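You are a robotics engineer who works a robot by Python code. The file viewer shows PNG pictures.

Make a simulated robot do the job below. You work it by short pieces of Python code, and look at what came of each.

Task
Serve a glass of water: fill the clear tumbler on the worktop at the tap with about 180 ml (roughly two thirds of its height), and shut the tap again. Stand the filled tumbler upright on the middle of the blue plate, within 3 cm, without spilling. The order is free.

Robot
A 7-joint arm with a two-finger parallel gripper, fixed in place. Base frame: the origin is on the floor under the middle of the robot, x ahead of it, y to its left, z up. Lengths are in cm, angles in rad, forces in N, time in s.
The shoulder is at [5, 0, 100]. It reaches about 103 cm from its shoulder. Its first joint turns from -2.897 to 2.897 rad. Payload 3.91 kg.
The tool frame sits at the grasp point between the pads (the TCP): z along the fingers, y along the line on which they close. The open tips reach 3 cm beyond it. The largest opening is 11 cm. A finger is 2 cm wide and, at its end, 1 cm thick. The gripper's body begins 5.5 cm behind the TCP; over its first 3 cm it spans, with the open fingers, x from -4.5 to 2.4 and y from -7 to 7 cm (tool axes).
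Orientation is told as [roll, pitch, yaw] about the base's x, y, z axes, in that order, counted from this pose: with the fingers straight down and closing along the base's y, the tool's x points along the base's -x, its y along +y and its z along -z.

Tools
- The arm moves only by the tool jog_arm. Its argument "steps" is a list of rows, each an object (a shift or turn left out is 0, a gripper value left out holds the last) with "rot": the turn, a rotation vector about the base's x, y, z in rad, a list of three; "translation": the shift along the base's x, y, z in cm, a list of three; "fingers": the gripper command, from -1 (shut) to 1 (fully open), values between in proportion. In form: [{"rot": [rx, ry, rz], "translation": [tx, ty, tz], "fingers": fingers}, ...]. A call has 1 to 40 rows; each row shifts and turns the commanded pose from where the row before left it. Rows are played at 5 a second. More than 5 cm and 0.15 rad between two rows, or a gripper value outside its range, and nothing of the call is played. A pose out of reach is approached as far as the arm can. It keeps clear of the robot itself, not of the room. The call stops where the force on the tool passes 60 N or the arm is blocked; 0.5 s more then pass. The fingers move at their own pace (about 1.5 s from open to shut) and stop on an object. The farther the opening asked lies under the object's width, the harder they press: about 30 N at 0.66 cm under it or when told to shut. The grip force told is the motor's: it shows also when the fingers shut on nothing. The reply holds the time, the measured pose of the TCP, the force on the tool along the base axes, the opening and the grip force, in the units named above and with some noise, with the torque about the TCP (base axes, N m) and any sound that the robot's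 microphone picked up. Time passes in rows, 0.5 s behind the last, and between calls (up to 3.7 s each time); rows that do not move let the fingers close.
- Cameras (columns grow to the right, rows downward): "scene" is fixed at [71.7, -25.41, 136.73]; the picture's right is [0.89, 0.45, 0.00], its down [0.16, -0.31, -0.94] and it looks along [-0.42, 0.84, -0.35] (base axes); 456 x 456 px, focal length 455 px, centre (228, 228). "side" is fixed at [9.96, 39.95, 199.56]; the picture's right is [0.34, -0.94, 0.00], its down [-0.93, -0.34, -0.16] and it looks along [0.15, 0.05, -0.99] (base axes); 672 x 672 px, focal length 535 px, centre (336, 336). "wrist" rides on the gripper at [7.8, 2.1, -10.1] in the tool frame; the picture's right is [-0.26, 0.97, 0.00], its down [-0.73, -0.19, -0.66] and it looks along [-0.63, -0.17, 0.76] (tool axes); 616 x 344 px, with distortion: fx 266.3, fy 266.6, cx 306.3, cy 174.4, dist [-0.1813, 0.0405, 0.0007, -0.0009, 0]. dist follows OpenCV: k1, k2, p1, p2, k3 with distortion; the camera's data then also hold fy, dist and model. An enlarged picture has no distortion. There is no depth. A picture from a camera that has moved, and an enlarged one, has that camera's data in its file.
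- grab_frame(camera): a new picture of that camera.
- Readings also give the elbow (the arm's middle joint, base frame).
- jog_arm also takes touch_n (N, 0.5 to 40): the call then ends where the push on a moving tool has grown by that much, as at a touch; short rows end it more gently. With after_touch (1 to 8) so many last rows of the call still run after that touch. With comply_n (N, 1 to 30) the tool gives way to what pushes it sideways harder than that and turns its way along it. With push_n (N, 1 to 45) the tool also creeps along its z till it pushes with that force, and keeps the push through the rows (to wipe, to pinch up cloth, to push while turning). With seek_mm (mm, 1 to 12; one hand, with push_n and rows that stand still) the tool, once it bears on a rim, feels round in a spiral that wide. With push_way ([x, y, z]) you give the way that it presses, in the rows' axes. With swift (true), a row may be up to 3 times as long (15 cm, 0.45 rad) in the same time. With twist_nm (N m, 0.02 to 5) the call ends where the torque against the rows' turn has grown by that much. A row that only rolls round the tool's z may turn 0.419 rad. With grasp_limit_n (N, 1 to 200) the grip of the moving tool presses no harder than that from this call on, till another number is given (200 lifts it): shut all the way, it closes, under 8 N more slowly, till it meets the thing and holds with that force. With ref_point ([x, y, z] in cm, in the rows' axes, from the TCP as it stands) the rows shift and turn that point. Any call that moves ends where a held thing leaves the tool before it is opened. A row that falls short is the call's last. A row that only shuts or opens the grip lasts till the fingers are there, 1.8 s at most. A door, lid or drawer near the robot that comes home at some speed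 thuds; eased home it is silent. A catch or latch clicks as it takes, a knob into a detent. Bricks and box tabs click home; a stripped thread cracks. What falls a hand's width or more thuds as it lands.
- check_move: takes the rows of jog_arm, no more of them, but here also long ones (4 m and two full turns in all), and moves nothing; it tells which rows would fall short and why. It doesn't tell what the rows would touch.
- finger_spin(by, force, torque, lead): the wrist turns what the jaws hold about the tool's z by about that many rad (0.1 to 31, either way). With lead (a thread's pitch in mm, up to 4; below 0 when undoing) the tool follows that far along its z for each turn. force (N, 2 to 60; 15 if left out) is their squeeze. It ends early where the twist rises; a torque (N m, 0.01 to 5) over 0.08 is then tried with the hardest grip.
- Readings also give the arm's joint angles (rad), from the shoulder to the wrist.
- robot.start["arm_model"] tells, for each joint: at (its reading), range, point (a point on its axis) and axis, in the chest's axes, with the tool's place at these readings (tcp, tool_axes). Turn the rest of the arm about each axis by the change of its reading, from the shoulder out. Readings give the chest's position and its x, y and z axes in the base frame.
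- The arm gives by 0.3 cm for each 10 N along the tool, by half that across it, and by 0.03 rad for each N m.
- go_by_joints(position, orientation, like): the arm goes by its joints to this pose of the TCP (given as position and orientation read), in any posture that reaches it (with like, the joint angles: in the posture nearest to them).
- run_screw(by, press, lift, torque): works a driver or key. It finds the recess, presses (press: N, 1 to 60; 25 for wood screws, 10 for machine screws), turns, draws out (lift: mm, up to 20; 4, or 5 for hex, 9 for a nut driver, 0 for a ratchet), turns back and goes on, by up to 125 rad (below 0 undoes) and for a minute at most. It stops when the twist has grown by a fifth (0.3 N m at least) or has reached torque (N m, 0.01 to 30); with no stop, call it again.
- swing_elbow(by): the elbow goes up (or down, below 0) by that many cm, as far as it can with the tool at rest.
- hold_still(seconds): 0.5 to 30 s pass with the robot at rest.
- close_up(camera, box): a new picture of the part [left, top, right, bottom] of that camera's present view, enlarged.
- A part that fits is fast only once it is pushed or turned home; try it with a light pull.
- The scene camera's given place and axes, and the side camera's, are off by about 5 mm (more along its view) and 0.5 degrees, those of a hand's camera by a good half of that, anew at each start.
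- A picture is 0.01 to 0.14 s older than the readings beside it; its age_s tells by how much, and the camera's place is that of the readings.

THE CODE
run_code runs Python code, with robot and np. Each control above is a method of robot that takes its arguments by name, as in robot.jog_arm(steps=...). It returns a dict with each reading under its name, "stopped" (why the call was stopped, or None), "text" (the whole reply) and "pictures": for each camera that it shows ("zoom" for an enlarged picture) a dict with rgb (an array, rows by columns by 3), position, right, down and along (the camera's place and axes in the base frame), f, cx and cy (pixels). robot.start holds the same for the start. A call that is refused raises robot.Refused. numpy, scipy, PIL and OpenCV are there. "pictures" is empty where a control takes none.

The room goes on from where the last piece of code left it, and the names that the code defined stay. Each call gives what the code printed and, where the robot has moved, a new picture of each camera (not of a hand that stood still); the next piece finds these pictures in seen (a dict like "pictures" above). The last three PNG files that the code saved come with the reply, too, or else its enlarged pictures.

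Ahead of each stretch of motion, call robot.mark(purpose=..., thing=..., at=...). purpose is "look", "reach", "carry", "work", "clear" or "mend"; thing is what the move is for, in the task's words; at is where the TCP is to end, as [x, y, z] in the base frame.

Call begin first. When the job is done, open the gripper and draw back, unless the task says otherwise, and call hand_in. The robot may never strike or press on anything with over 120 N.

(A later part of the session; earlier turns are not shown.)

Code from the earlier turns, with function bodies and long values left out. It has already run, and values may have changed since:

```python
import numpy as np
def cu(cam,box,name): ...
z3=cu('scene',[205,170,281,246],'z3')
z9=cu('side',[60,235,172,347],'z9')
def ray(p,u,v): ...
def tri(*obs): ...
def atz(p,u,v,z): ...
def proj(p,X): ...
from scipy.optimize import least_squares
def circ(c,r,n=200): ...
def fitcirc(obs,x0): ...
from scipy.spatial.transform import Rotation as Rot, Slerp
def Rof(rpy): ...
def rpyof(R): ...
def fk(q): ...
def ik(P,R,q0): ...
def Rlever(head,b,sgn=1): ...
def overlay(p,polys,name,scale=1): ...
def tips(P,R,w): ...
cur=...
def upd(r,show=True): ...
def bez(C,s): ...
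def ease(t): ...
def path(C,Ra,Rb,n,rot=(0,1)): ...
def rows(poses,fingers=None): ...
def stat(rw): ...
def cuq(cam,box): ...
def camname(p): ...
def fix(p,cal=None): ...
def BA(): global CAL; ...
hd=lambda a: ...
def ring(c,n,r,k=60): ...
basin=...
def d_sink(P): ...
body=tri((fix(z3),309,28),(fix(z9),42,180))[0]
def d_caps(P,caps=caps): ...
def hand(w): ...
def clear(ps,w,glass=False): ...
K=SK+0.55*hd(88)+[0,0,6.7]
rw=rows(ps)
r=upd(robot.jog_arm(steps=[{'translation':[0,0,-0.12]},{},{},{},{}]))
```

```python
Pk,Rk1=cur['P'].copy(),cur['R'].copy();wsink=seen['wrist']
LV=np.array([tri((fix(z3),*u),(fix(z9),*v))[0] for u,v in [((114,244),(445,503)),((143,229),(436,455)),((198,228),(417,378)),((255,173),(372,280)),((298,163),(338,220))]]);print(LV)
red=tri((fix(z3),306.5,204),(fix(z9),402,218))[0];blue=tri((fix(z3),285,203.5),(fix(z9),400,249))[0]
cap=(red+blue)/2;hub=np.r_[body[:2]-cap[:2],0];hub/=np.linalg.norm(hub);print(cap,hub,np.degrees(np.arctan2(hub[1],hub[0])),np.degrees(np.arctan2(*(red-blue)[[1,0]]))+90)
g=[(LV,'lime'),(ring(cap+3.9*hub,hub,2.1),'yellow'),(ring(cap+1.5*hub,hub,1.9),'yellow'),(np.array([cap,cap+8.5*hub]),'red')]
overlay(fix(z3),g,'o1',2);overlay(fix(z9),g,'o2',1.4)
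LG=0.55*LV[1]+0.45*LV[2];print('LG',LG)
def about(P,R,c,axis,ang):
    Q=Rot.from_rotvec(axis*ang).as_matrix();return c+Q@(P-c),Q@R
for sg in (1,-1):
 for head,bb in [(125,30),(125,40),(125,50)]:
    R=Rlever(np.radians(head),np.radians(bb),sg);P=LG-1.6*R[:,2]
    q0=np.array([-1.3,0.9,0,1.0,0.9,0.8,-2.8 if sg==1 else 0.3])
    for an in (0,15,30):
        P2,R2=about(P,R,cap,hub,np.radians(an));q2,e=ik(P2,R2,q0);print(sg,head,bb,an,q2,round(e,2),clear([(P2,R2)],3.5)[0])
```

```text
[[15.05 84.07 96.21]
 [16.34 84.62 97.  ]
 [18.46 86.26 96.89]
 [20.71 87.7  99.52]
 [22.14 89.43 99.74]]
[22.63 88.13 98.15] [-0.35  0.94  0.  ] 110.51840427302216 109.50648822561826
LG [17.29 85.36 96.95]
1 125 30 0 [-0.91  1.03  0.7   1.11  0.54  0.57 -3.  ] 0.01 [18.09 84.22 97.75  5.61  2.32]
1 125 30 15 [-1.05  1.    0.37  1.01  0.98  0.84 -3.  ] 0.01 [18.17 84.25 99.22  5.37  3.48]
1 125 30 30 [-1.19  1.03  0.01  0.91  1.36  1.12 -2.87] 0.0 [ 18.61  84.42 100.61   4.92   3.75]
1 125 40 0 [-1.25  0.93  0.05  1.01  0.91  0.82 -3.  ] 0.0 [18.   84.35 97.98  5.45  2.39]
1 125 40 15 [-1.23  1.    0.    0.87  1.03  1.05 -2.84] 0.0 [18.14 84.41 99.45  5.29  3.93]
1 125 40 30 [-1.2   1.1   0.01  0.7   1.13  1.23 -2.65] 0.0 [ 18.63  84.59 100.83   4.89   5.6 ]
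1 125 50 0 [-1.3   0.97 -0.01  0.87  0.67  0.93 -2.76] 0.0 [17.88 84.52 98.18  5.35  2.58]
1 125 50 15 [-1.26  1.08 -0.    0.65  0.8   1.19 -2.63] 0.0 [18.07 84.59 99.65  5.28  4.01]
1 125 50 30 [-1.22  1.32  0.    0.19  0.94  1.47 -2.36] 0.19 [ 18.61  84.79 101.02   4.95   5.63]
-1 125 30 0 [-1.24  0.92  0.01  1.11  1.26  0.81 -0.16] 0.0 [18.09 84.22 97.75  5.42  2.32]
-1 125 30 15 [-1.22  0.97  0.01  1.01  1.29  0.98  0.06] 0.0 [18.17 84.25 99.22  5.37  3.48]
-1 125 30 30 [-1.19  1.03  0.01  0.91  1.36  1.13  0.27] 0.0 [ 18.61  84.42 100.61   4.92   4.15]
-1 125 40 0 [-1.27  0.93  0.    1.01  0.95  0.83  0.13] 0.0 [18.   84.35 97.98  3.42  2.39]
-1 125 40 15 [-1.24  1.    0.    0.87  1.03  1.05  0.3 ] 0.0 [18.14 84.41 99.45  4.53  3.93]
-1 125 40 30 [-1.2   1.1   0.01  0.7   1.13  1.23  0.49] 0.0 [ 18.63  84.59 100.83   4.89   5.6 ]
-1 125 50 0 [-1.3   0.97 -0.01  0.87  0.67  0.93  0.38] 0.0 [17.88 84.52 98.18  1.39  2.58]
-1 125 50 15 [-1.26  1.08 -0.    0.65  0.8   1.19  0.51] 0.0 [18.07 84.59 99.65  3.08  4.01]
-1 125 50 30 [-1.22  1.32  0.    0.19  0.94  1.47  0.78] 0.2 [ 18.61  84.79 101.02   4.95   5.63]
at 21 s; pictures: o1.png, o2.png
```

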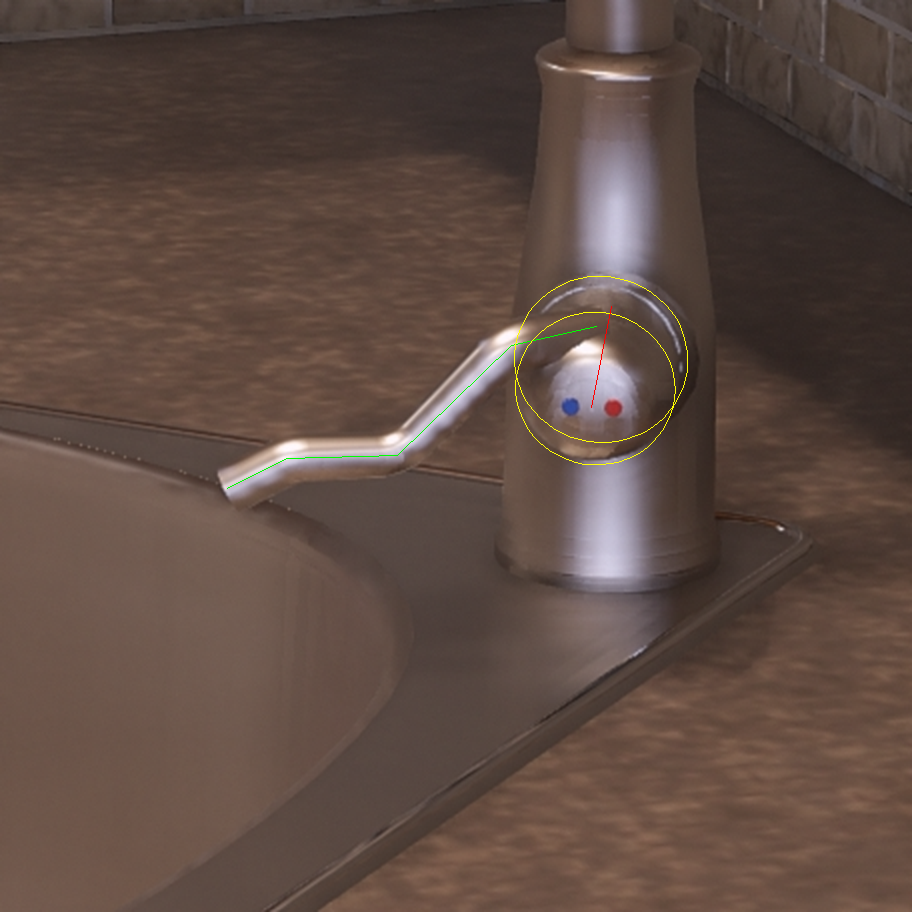

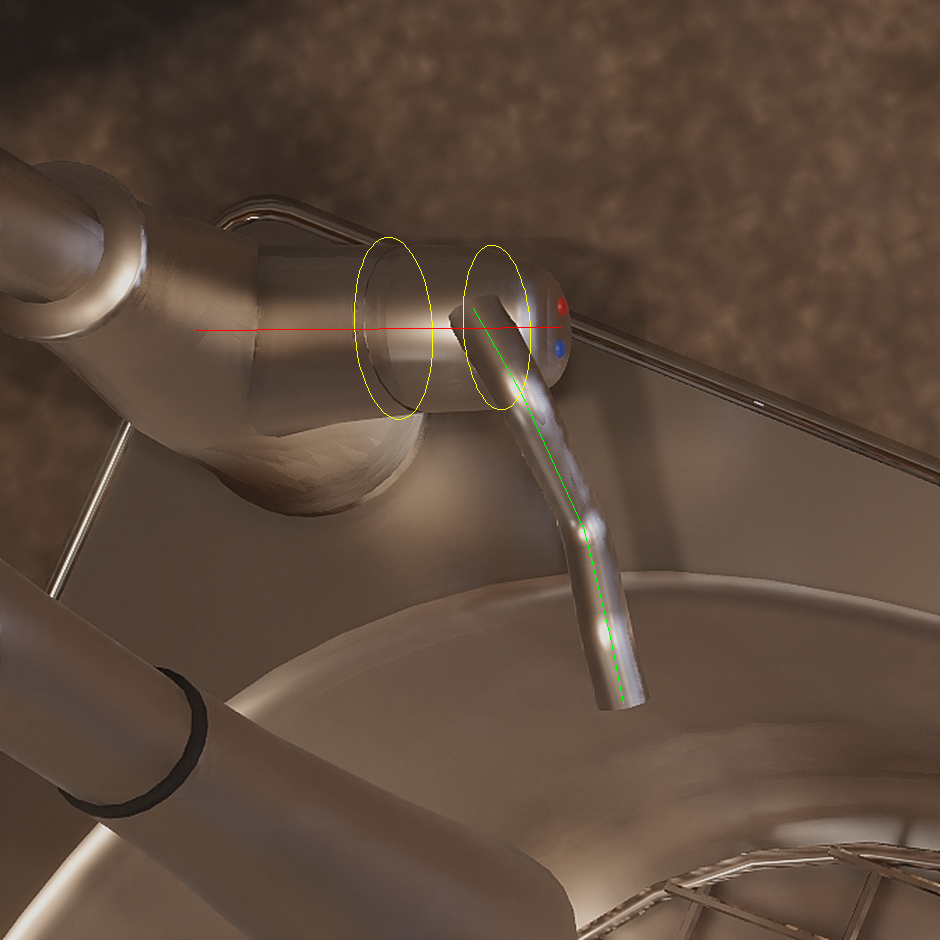

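```python
GS=np.r_[(Pk-0.55*hd(88))[:2],Pk[2]+2.62];print('rim centre in sink',GS)
def wcam(P,R):
    w=dict(wsink);Q=R@Rk1.T
    w['position']=P+Q@(np.array(wsink['position'])-Pk)
    for k in('right','down','along'): w[k]=Q@np.array(wsink[k])
    return fix(w)
RL=Rlever(np.radians(123),np.radians(47),1);PL=LG-1.7*RL[:,2]
ims=[]
for an in (0,15):
    P2,R2=about(PL,RL,cap,hub,np.radians(an));w=wcam(P2,R2);print(w['position'])
    fg=[(np.array([P2+R2@[x,y,z] for x,y,z in [(1,2,-5),(1,1.6,3),(1,-1.6,3),(1,-2,-5)]]),'lime')]
    overlay(w,[(circ(GS,3.95),'cyan'),(circ(GS-[0,0,3.1],3.55),'blue'),(circ(GS-[0,0,9.3],3.4),'yellow'),(np.c_[basin[[13,14,15,0,1]],np.full(5,91.4)],'white'),(LV,'red')]+fg,'o%d'%(an>0),1)
preL=PL-6*RL[:,2]
up=Pk-8*Rk1[:,2]
ps=path([Pk,Pk-14*Rk1[:,2],[9,70,102],preL-7*RL[:,2],preL],Rk1,RL,30,rot=(0.3,1.0))
print(clear(ps,11)[::2]);print(clear(ps,3.5)[-6:])
rw=rows(ps);stat(rw)
print(robot.check_move(steps=rw+rows([(preL,RL),(PL,RL),about(PL,RL,cap,hub,0.15),about(PL,RL,cap,hub,0.3),about(PL,RL,cap,hub,0.45)]))['text'])
q=cur['q']
for P,R in ps[::3]:
    q,e=ik(P,R,q);print(q,round(e,2))
```

```text
rim centre in sink [ 7.31 77.91 84.24]
[ 28.16  81.59 103.84]
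[ 29.44  82.07 102.9 ]
[[  7.33  78.46  81.62   5.71   3.23]
 [  7.32  78.3   81.96   5.6    3.33]
 [  7.31  77.84  82.96   5.31   3.63]
 [  7.32  77.1   84.6    5.02   4.01]
 [  7.41  76.15  86.8    4.98   4.34]
 [  7.69  75.1   89.48   5.44   4.57]
 [  8.33  74.12  92.54   5.46   4.49]
 [  9.52  73.46  95.76   4.49   4.2 ]
 [ 11.35  73.36  98.82   3.64   6.36]
 [ 13.67  73.93 101.37   3.78   9.25]
 [ 16.12  75.09 103.18   4.8    8.78]
 [ 18.34  76.64 104.18   5.88   6.83]
 [ 19.93  78.41 104.29   6.78   6.13]
 [ 20.45  79.93 103.59   6.51   5.38]
 [ 20.28  80.73 102.85   6.17   4.67]
 [ 20.16  80.95 102.58   5.94   4.42]]
[[ 20.33  79.24 104.     7.04   8.31]
 [ 20.45  79.93 103.59   6.86   7.91]
 [ 20.39  80.42 103.18   6.5    7.53]
 [ 20.28  80.73 102.85   6.2    7.23]
 [ 20.19  80.9  102.65   6.01   7.04]
 [ 20.16  80.95 102.58   5.94   6.98]]
30 rows; max step 1.79 max rot 0.159
every row is in reach
[-1.56  0.93 -0.03  1.31  0.03  0.46 -0.  ] 0.0
[-1.55  0.91 -0.    1.33 -0.01  0.46  0.02] 0.0
[-1.54  0.86 -0.    1.37 -0.02  0.48  0.03] 0.0
[-1.54  0.78  0.    1.42 -0.01  0.5   0.02] 0.0
[-1.52  0.69  0.    1.48  0.    0.51 -0.11] 0.0
[-1.48  0.6   0.01  1.52  0.09  0.49 -0.5 ] 0.0
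[-1.4   0.56  0.02  1.51  0.33  0.49 -1.19] 0.0
[-1.31  0.6   0.02  1.4   0.59  0.59 -1.92] 0.0
[-1.26  0.7   0.01  1.23  0.71  0.75 -2.44] 0.0
[-1.25  0.79  0.    1.09  0.74  0.86 -2.74] 0.0
[-1.25  0.82  0.    1.05  0.75  0.9  -2.83] 0.0
at 21 s; pictures: scene, wrist, side, o0.png, o1.png
```

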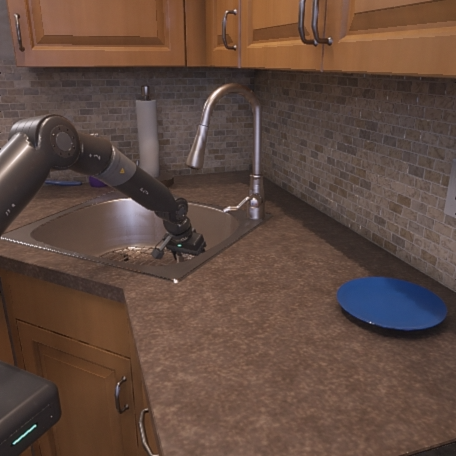

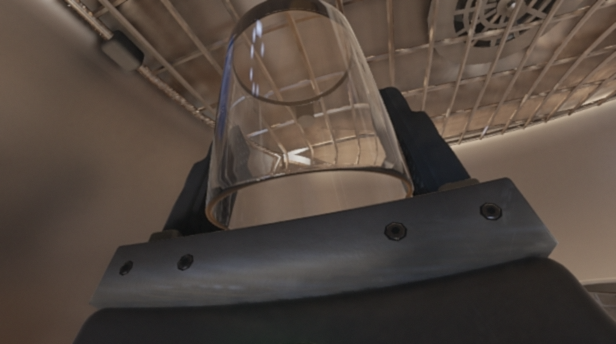

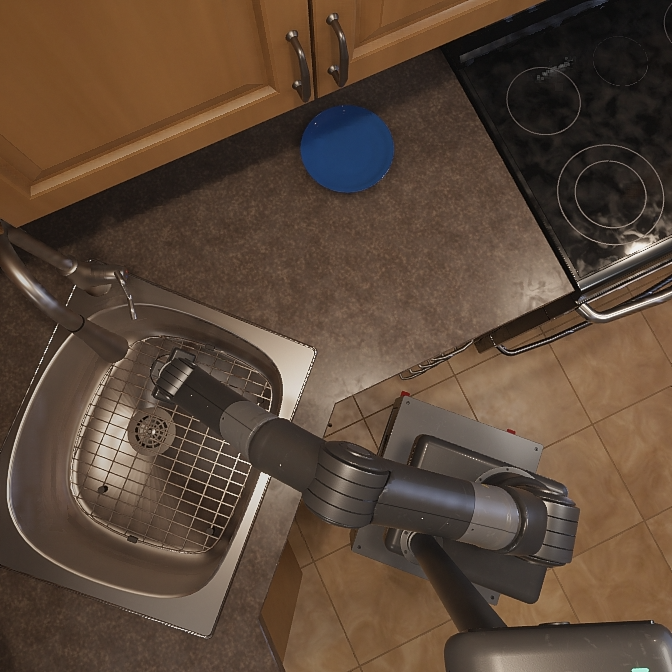

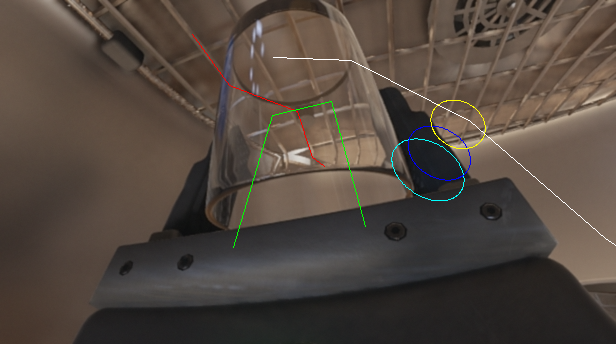

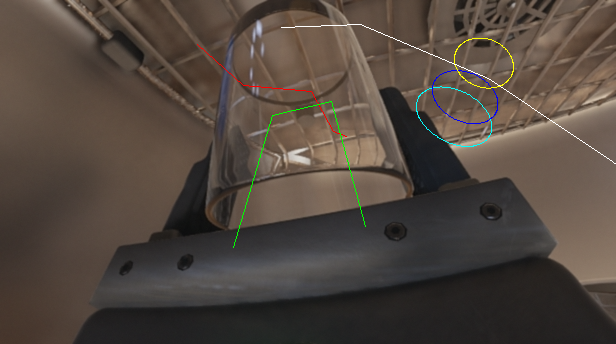

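```python
RL=Rlever(np.radians(123),np.radians(48),1);PL=LG-1.7*RL[:,2];preL=PL-5.5*RL[:,2]
ps=path([Pk,Pk-14*Rk1[:,2],[9,69,101],preL-7*RL[:,2],preL],Rk1,RL,34,rot=(0.3,1.0))
print(clear(ps,11)[:,3:].min(0))
rw=rows(ps,[1 if p[2]<91 else -0.27 for p,_ in ps[1:]]);stat(rw)
robot.mark(purpose='clear',thing='clear tumbler',at=[float(x) for x in Pk])
r=upd(robot.jog_arm(steps=[{'fingers':1}]),False);print(r['grip_width'],r['stopped'])
if r['grip_width']>10:
    robot.mark(purpose='reach',thing='tap lever',at=[float(x) for x in PL])
    r=upd(robot.jog_arm(steps=rw))
    zs=cuq('side',[120,312,232,424]);zw2=cuq('wrist',[180,20,500,200]);zc2=cuq('scene',[180,160,290,270])
    g=[(circ(GS,3.95),'cyan'),(LV,'red')]+tips(cur['P'],cur['R'],r['grip_width'])
    overlay(fix(zs),g,'o1',1.4);overlay(fix(zw2),g,'o2',2);overlay(fix(zc2),g,'o3',2)
```

```text
[3.77 3.23]
34 rows; max step 1.58 max rot 0.14
10.99 None
time: 29.3
position: [20.15, 81.33, 102.41]
orientation: [-0.73, 0.002, -2.57]
ft_force: [-0.3, 1.1, -0.3]
moment: [0.01, 0.0, -0.02]
grip_width: 3.99
finger_force: 0.1
joint angles: [-0.953, 0.92, 0.663, 1.021, 0.042, 0.806, -2.478]
elbow: [23.37, 30.28, 123.02]
joints allow a turn about the tool's z of: [5.934, -0.873]
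chest position: [-0.13, 0.04, 99.97]
chest axes: [[1.0, 0.0002, 0.0], [-0.0002, 1.0, -0.0001], [0.0, 0.0001, 1.0]]
at 29 s; pictures: scene, wrist, side, o1.png, o2.png, o3.png
```

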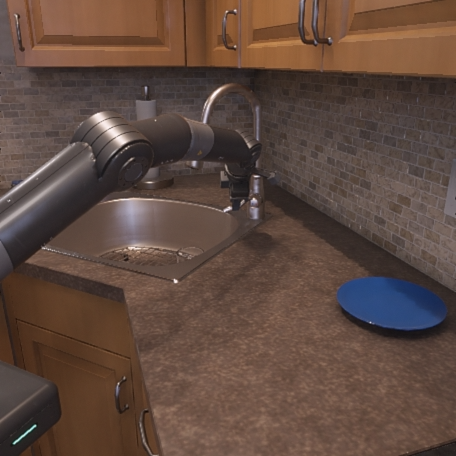

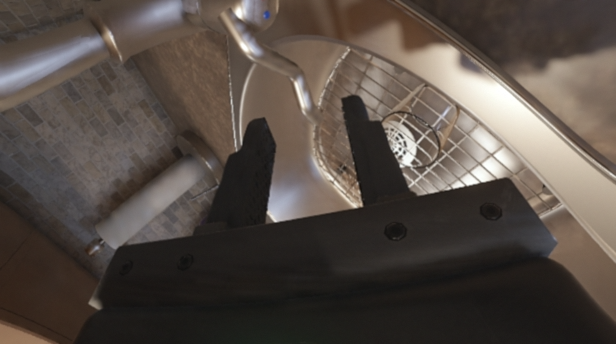

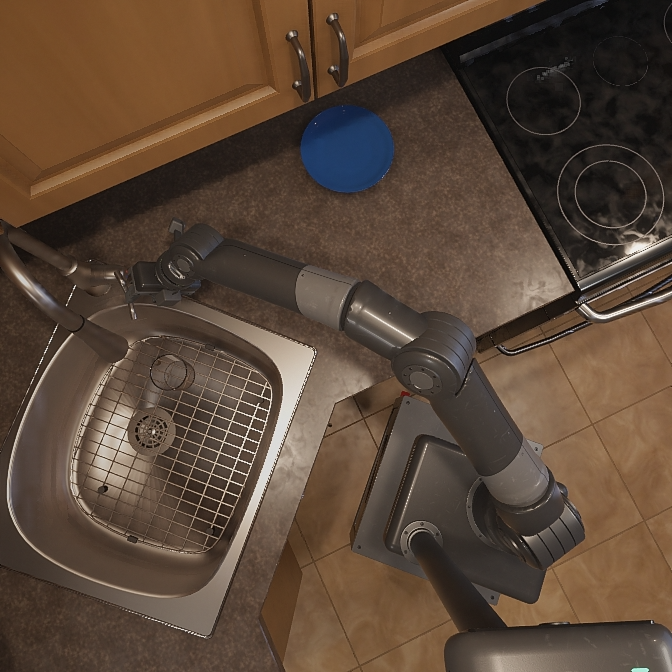

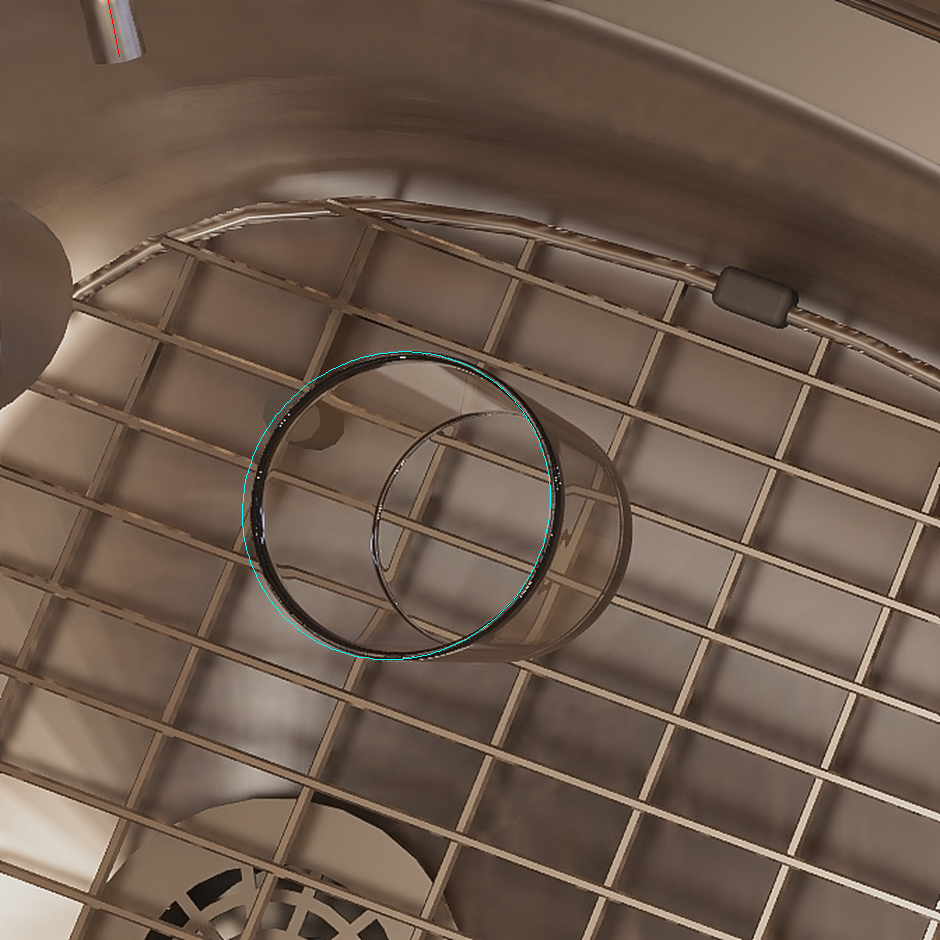

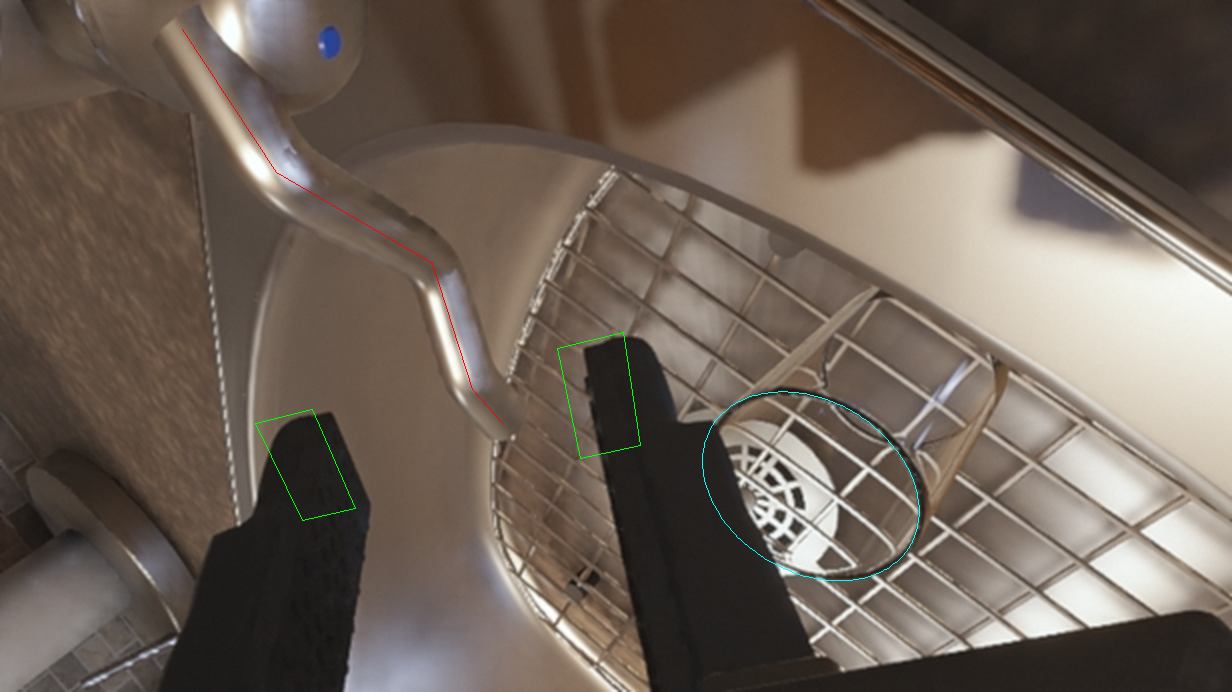

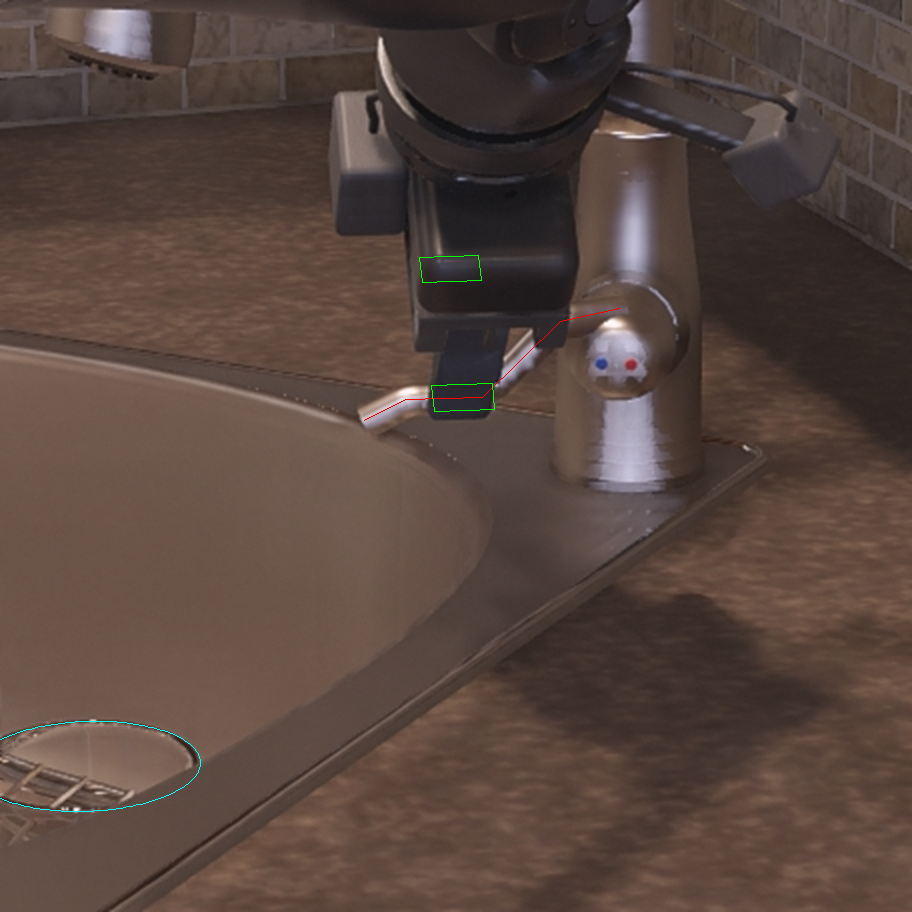

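```python
PL2=PL-0.12*RL[:,1]-0.15*RL[:,0]
ps=path([cur['P'],PL2],cur['R'],RL,6);rw=rows(ps)+[{'fingers':-1},{},{},{}]
r=upd(robot.jog_arm(steps=rw,grasp_limit_n=15))
zw2=cuq('wrist',[180,20,500,200]);zc2=cuq('scene',[170,160,280,270])
g=[(circ(GS,3.95),'cyan'),(LV,'red')]
overlay(fix(zw2),g,'o2',2);overlay(fix(zc2),g,'o3',2)
```

```text
time: 33.1
position: [17.52, 84.32, 98.21]
orientation: [-0.733, 0.009, -2.554]
ft_force: [-2.2, 2.8, 2.4]
mean force: [-0.94, 2.9, 2.87]
moment: [0.1, -0.09, 0.19]
grip_width: 1.25
finger_force: 13.6
joint angles: [-1.031, 1.018, 0.646, 0.93, 0.01, 0.782, -2.475]
elbow: [22.35, 33.49, 119.45]
joints allow a turn about the tool's z of: [5.934, -0.698]
chest position: [-0.13, 0.04, 99.97]
chest axes: [[1.0, 0.0002, 0.0], [-0.0002, 1.0, -0.0001], [0.0, 0.0001, 1.0]]
at 33 s; pictures: scene, wrist, side, o2.png, o3.png
```

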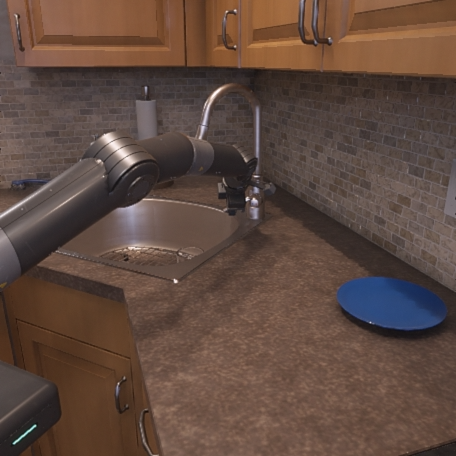

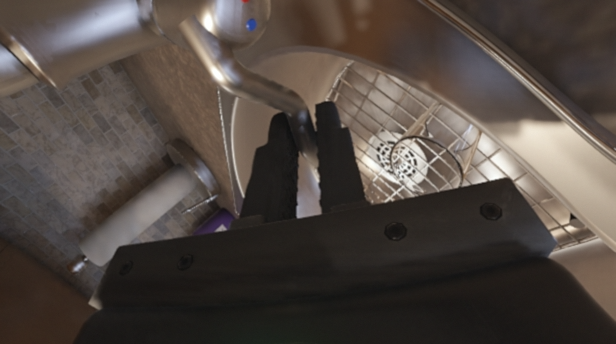

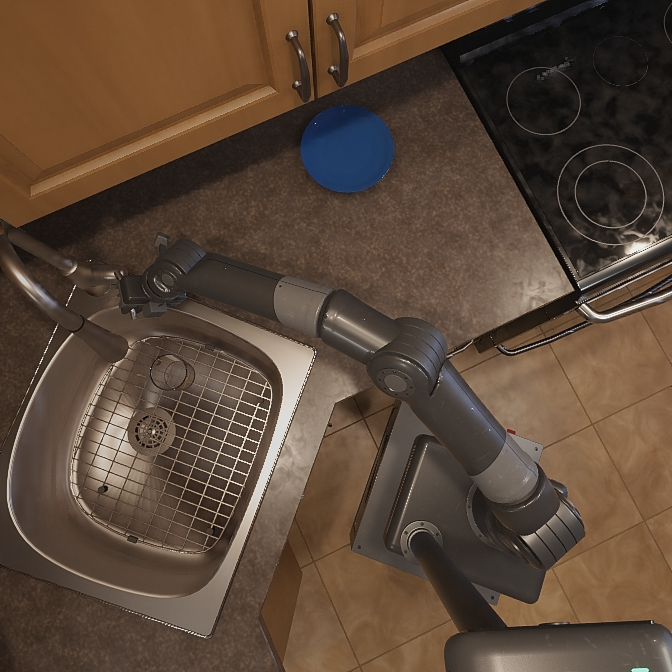

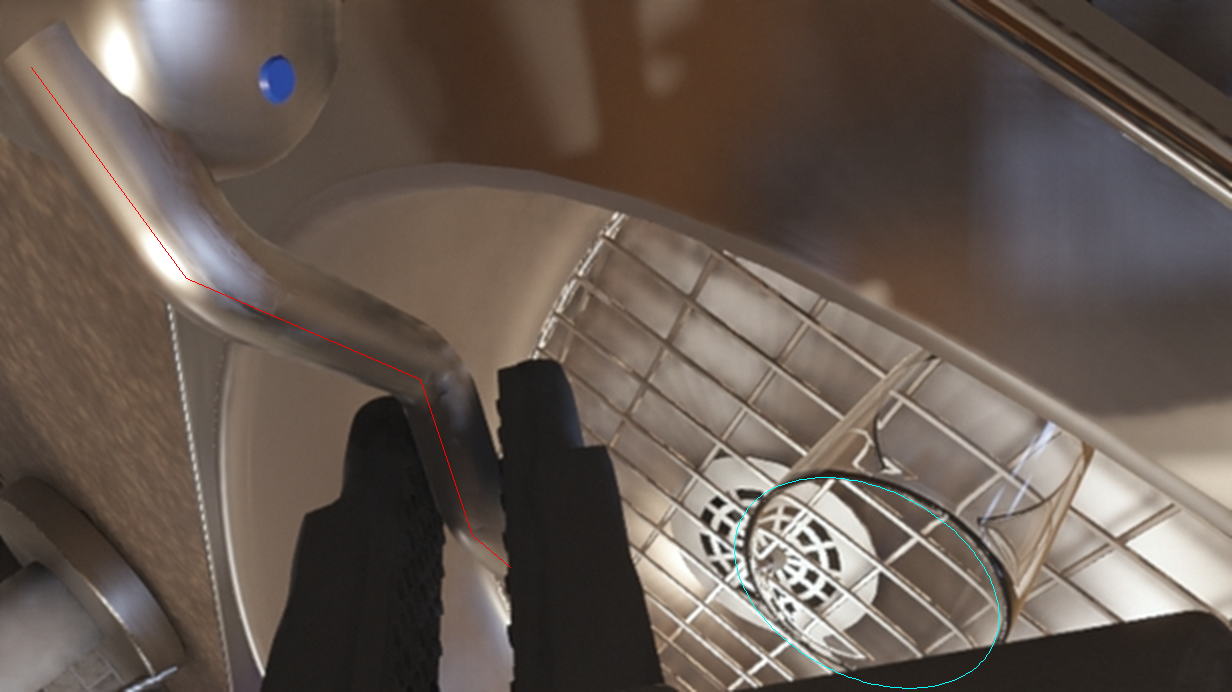

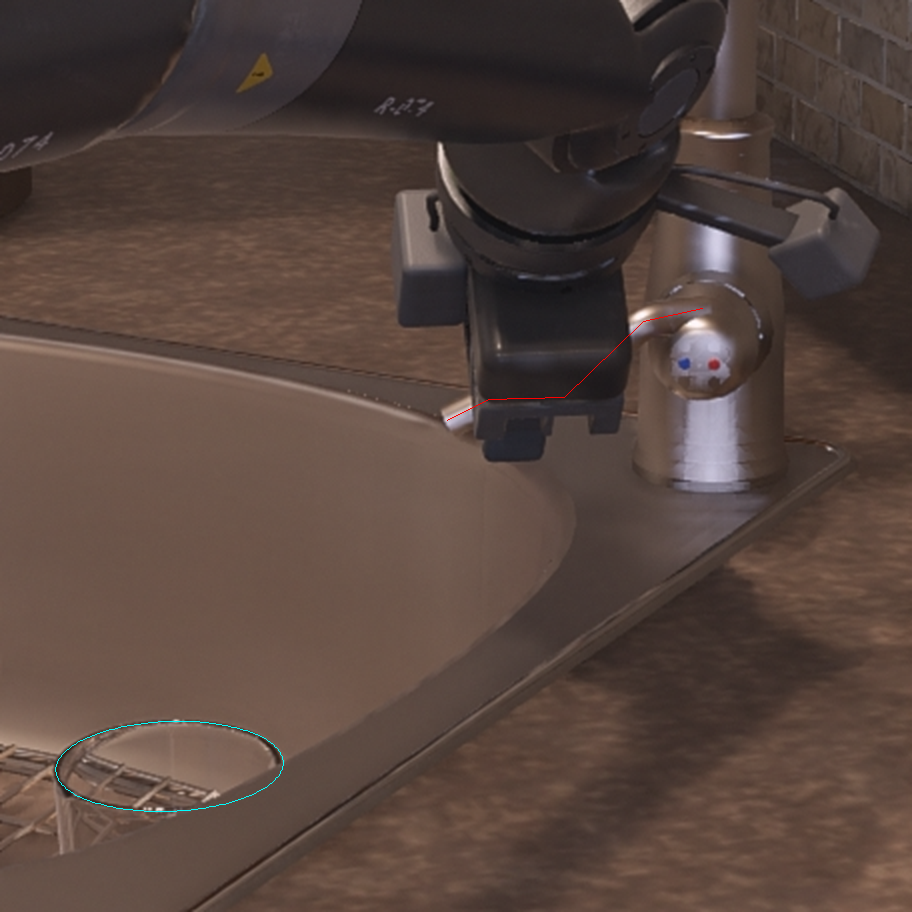

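```python
PL0,RL0=cur['P'].copy(),cur['R'].copy();ang=0.0
BC=[155,190,231,266];BS=[120,312,232,424];BW=[370,70,530,200]
c0=cuq('scene',BC);s0=cuq('side',BS);w0=cuq('wrist',BW)
def stream(c):
    d=np.asarray(c['rgb'],float)[170:260]-np.asarray(c0['rgb'],float)[170:260]
    d=d-np.median(d[:,140:290],axis=1,keepdims=True)
    pr=np.abs(d.mean(0)).mean(1)[170:260];on=np.where(pr>3.5)[0]
    return pr.max().round(1),(0 if len(on)==0 else (on[-1]-on[0]+1)*128/2731*10)
def turn(to,n=1,**k):
    global ang
    ps=[about(PL0,RL0,cap,hub,np.radians(x)) for x in np.linspace(ang,to,n+1)]
    r=upd(robot.jog_arm(steps=rows(ps),**k),False);ang=to
    return r
def brief(r): 
    ex={k:v for k,v in r.items() if k not in('text','pictures','joint angles','elbow','chest position','chest axes') and not k.startswith('joints allow')}
    print(ang,ex)
print(stream(cuq('scene',BC)))
robot.mark(purpose='work',thing='tap lever (open the tap)',at=[float(x) for x in about(PL0,RL0,cap,hub,np.radians(10))[0]])
for to in (4,6,8,10,12):
    r=turn(to,2 if to==4 else 1,touch_n=10);brief(r)
    c=cuq('scene',BC);st=stream(c);print(st)
    if r['stopped'] or st[1]>0 or np.linalg.norm(r['ft_force'])>12 or 'water' in r['text'] or 'sound' in r['text']: break
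s1=cuq('side',BS);w1=cuq('wrist',BW)
if st[1]>5:
    robot.mark(purpose='work',thing='tap lever (shut the tap)',at=[float(x) for x in PL0]);brief(turn(0,2))
overlay(c,[],'o1',1.5);overlay(s1,[],'o2',1);overlay(w1,[],'o3',1.5)
```

```text
(np.float64(0.3), 0)
4 {'stopped': None, 'time': 33.9, 'position': [17.82, 84.45, 98.43], 'orientation': [-0.743, -0.059, -2.552], 'ft_force': [1.1, 2.6, -4.6], 'moment': [0.09, -0.19, 0.19], 'grip_width': 1.32, 'finger_force': 15.0}
(np.float64(0.2), 0)
6 {'stopped': None, 'time': 34.5, 'position': [17.71, 84.47, 98.51], 'orientation': [-0.754, -0.097, -2.553], 'ft_force': [1.3, 0.4, -4.5], 'moment': [-0.01, -0.23, 0.24], 'grip_width': 1.31, 'finger_force': 14.9}
(np.float64(25.2), np.float64(3.7495422922006587))
at 35 s; pictures: scene, wrist, side, o1.png, o2.png, o3.png
```

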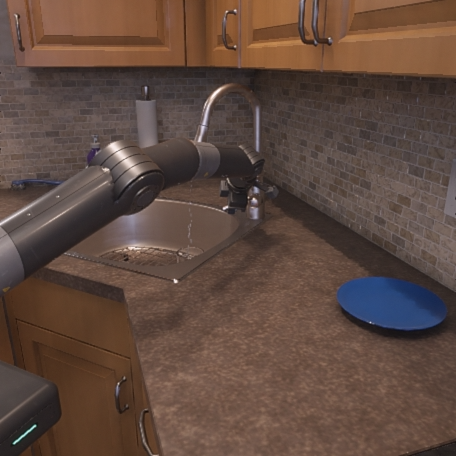

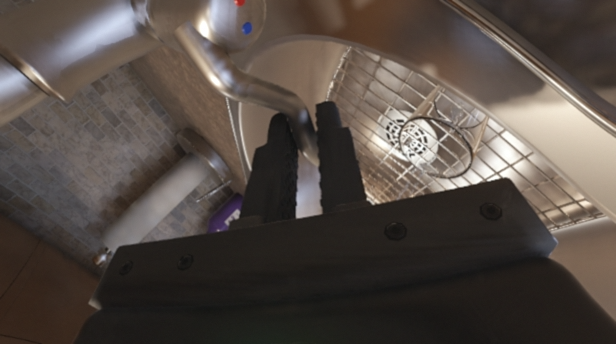

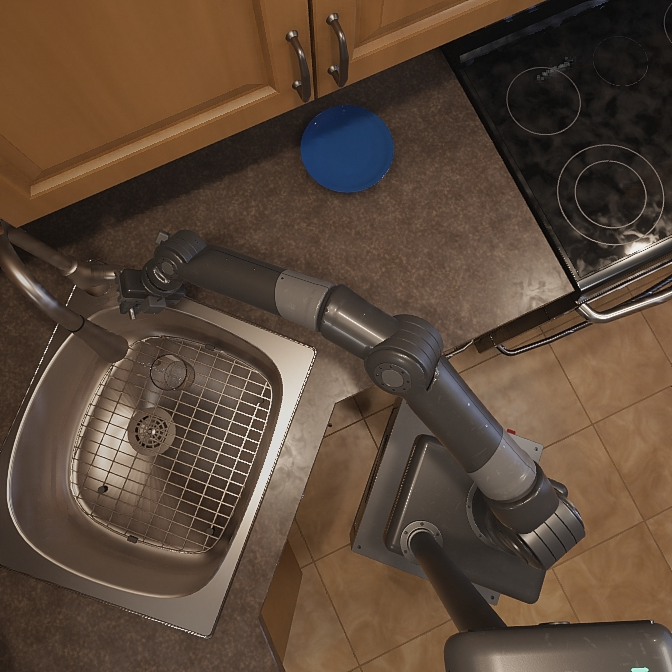

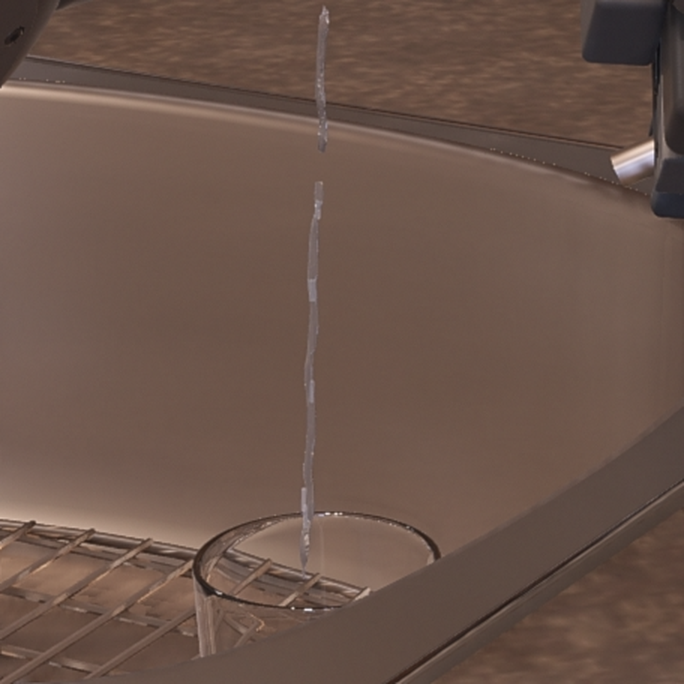

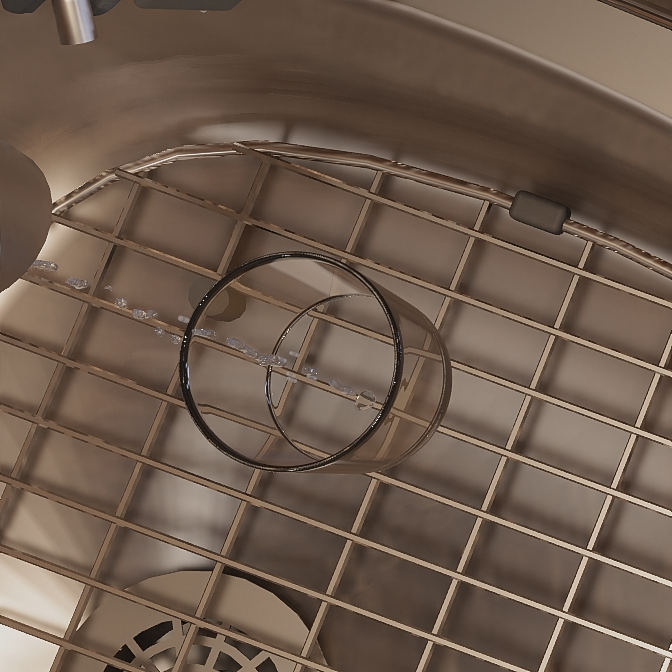

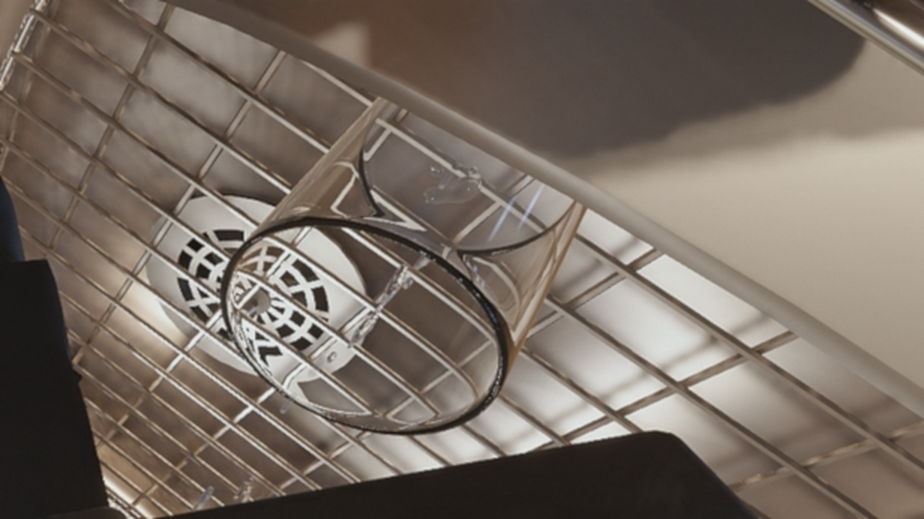

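```python
def vol(h): 
    r=3.25+0.058*h;return np.pi*h*(3.25**2+3.25*r+r*r)/3
LOG=[]
def look():
    rr=robot.close_up(camera='side',box=BS);s=rr['pictures']['zoom'];t=rr.get('time')
    w=cuq('wrist',[360,55,530,200]);c=cuq('scene',BC);LOG.append((t,s,w,c));print('t',t,rr['text'][:200],stream(c))
    overlay(c,[],'o1',1.2);overlay(s,[],'o2',1.3);overlay(w,[],'o3',2)
look()
```

```text
t None 6.00 times; it has an f, cx and cy of its own (np.float64(14.6), np.float64(12.186012449652141))
at 39 s; pictures: o1.png, o2.png, o3.png
```

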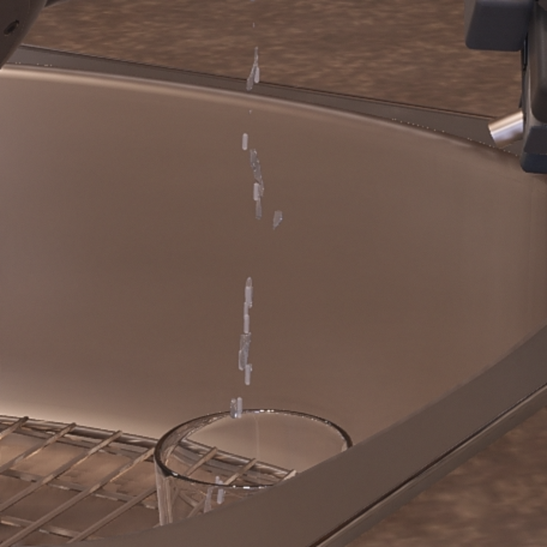

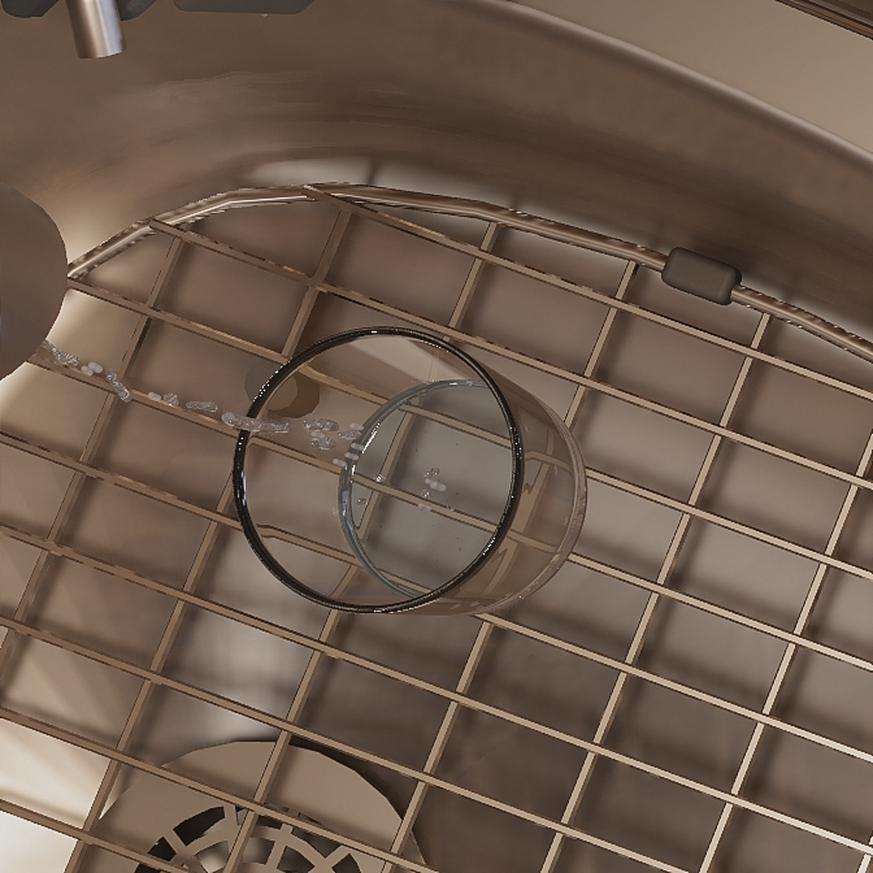

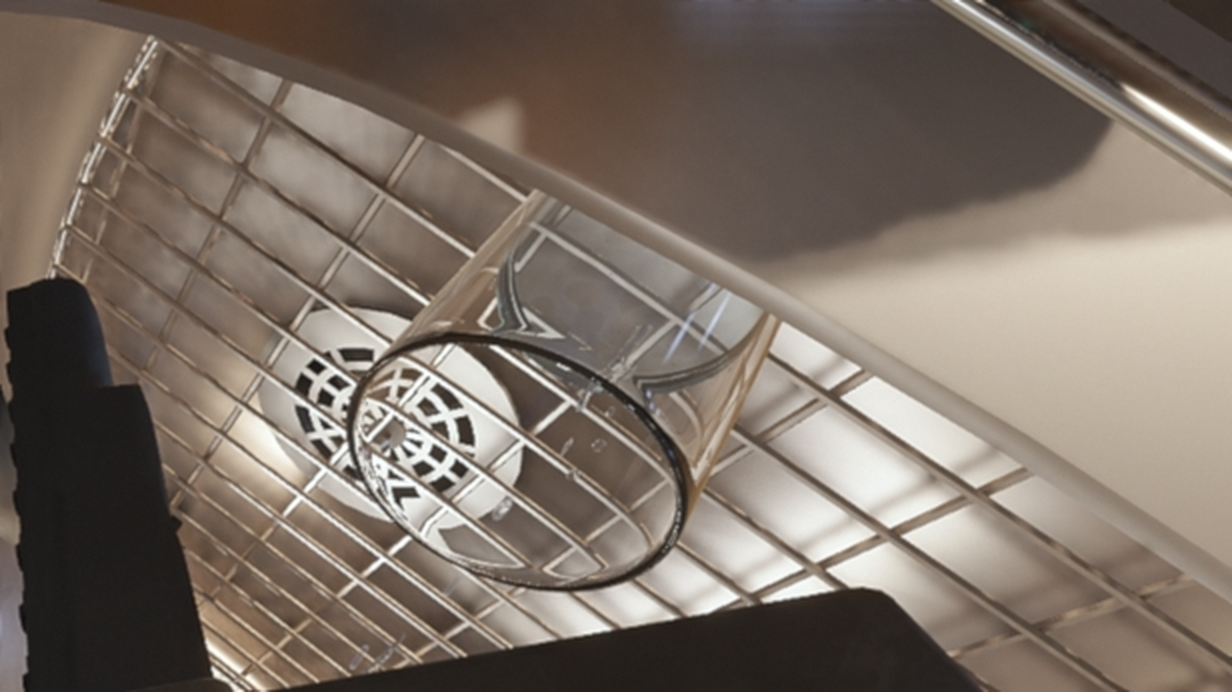

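```python
r=upd(robot.hold_still(seconds=4),False);brief(r)
sF=fix(LOG[0][1])
def fitxy(p,pts,z,x0):
    f=lambda x:[np.hypot(*(atz(p,u,v,z)[:2]-x[:2]))-x[2] for u,v in pts]
    return least_squares(f,x0).x
rs_=fitxy(sF,np.array([(233,478),(380,327),(525,465),(372,614)])/1.3,GS[2],[7.3,77.9,4]);print(rs_)
def lev(h,c): return circ([c[0],c[1],GS[2]-8.05+h],3.25+0.058*h)
print([(h,round(vol(h)),round(proj(sF,lev(h,rs_))[:,0].min()*1.3,1)) for h in (0,1,2,3,4,4.5,5,5.5,6,8.05)])
def look():
    s=cuq('side',BS);w=cuq('wrist',[360,55,530,200]);c=cuq('scene',BC);LOG.append((None,s,w,c))
    dots=lambda P,col:[(p,col) for p in P[::20]]
    overlay(fix(c),dots(lev(5,GS),'lime'),'o1',1.2);overlay(fix(s),dots(lev(5,rs_),'lime'),'o2',1.3);overlay(fix(w),dots(lev(5,GS),'lime')+dots(circ(GS,3.95),'red'),'o3',2)
look()
```

```text
6 {'stopped': None, 'time': 46.5, 'position': [17.63, 84.46, 98.68], 'orientation': [-0.756, -0.097, -2.553], 'ft_force': [1.8, 0.8, -2.3], 'mean force': [1.81, 0.81, -2.65], 'moment': [0.0, -0.15, 0.25], 'grip_width': 1.26, 'finger_force': 14.7}
[ 7.4  77.61  4.  ]
[(0, 0, np.float64(355.9)), (1, 34, np.float64(342.9)), (2, 69, np.float64(329.7)), (3, 105, np.float64(316.2)), (4, 142, np.float64(302.6)), (4.5, 162, np.float64(295.6)), (5, 181, np.float64(288.7)), (5.5, 201, np.float64(281.6)), (6, 221, np.float64(274.5)), (8.05, 307, np.float64(244.8))]
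at 47 s; pictures: scene, wrist, side, o1.png, o2.png, o3.png
```

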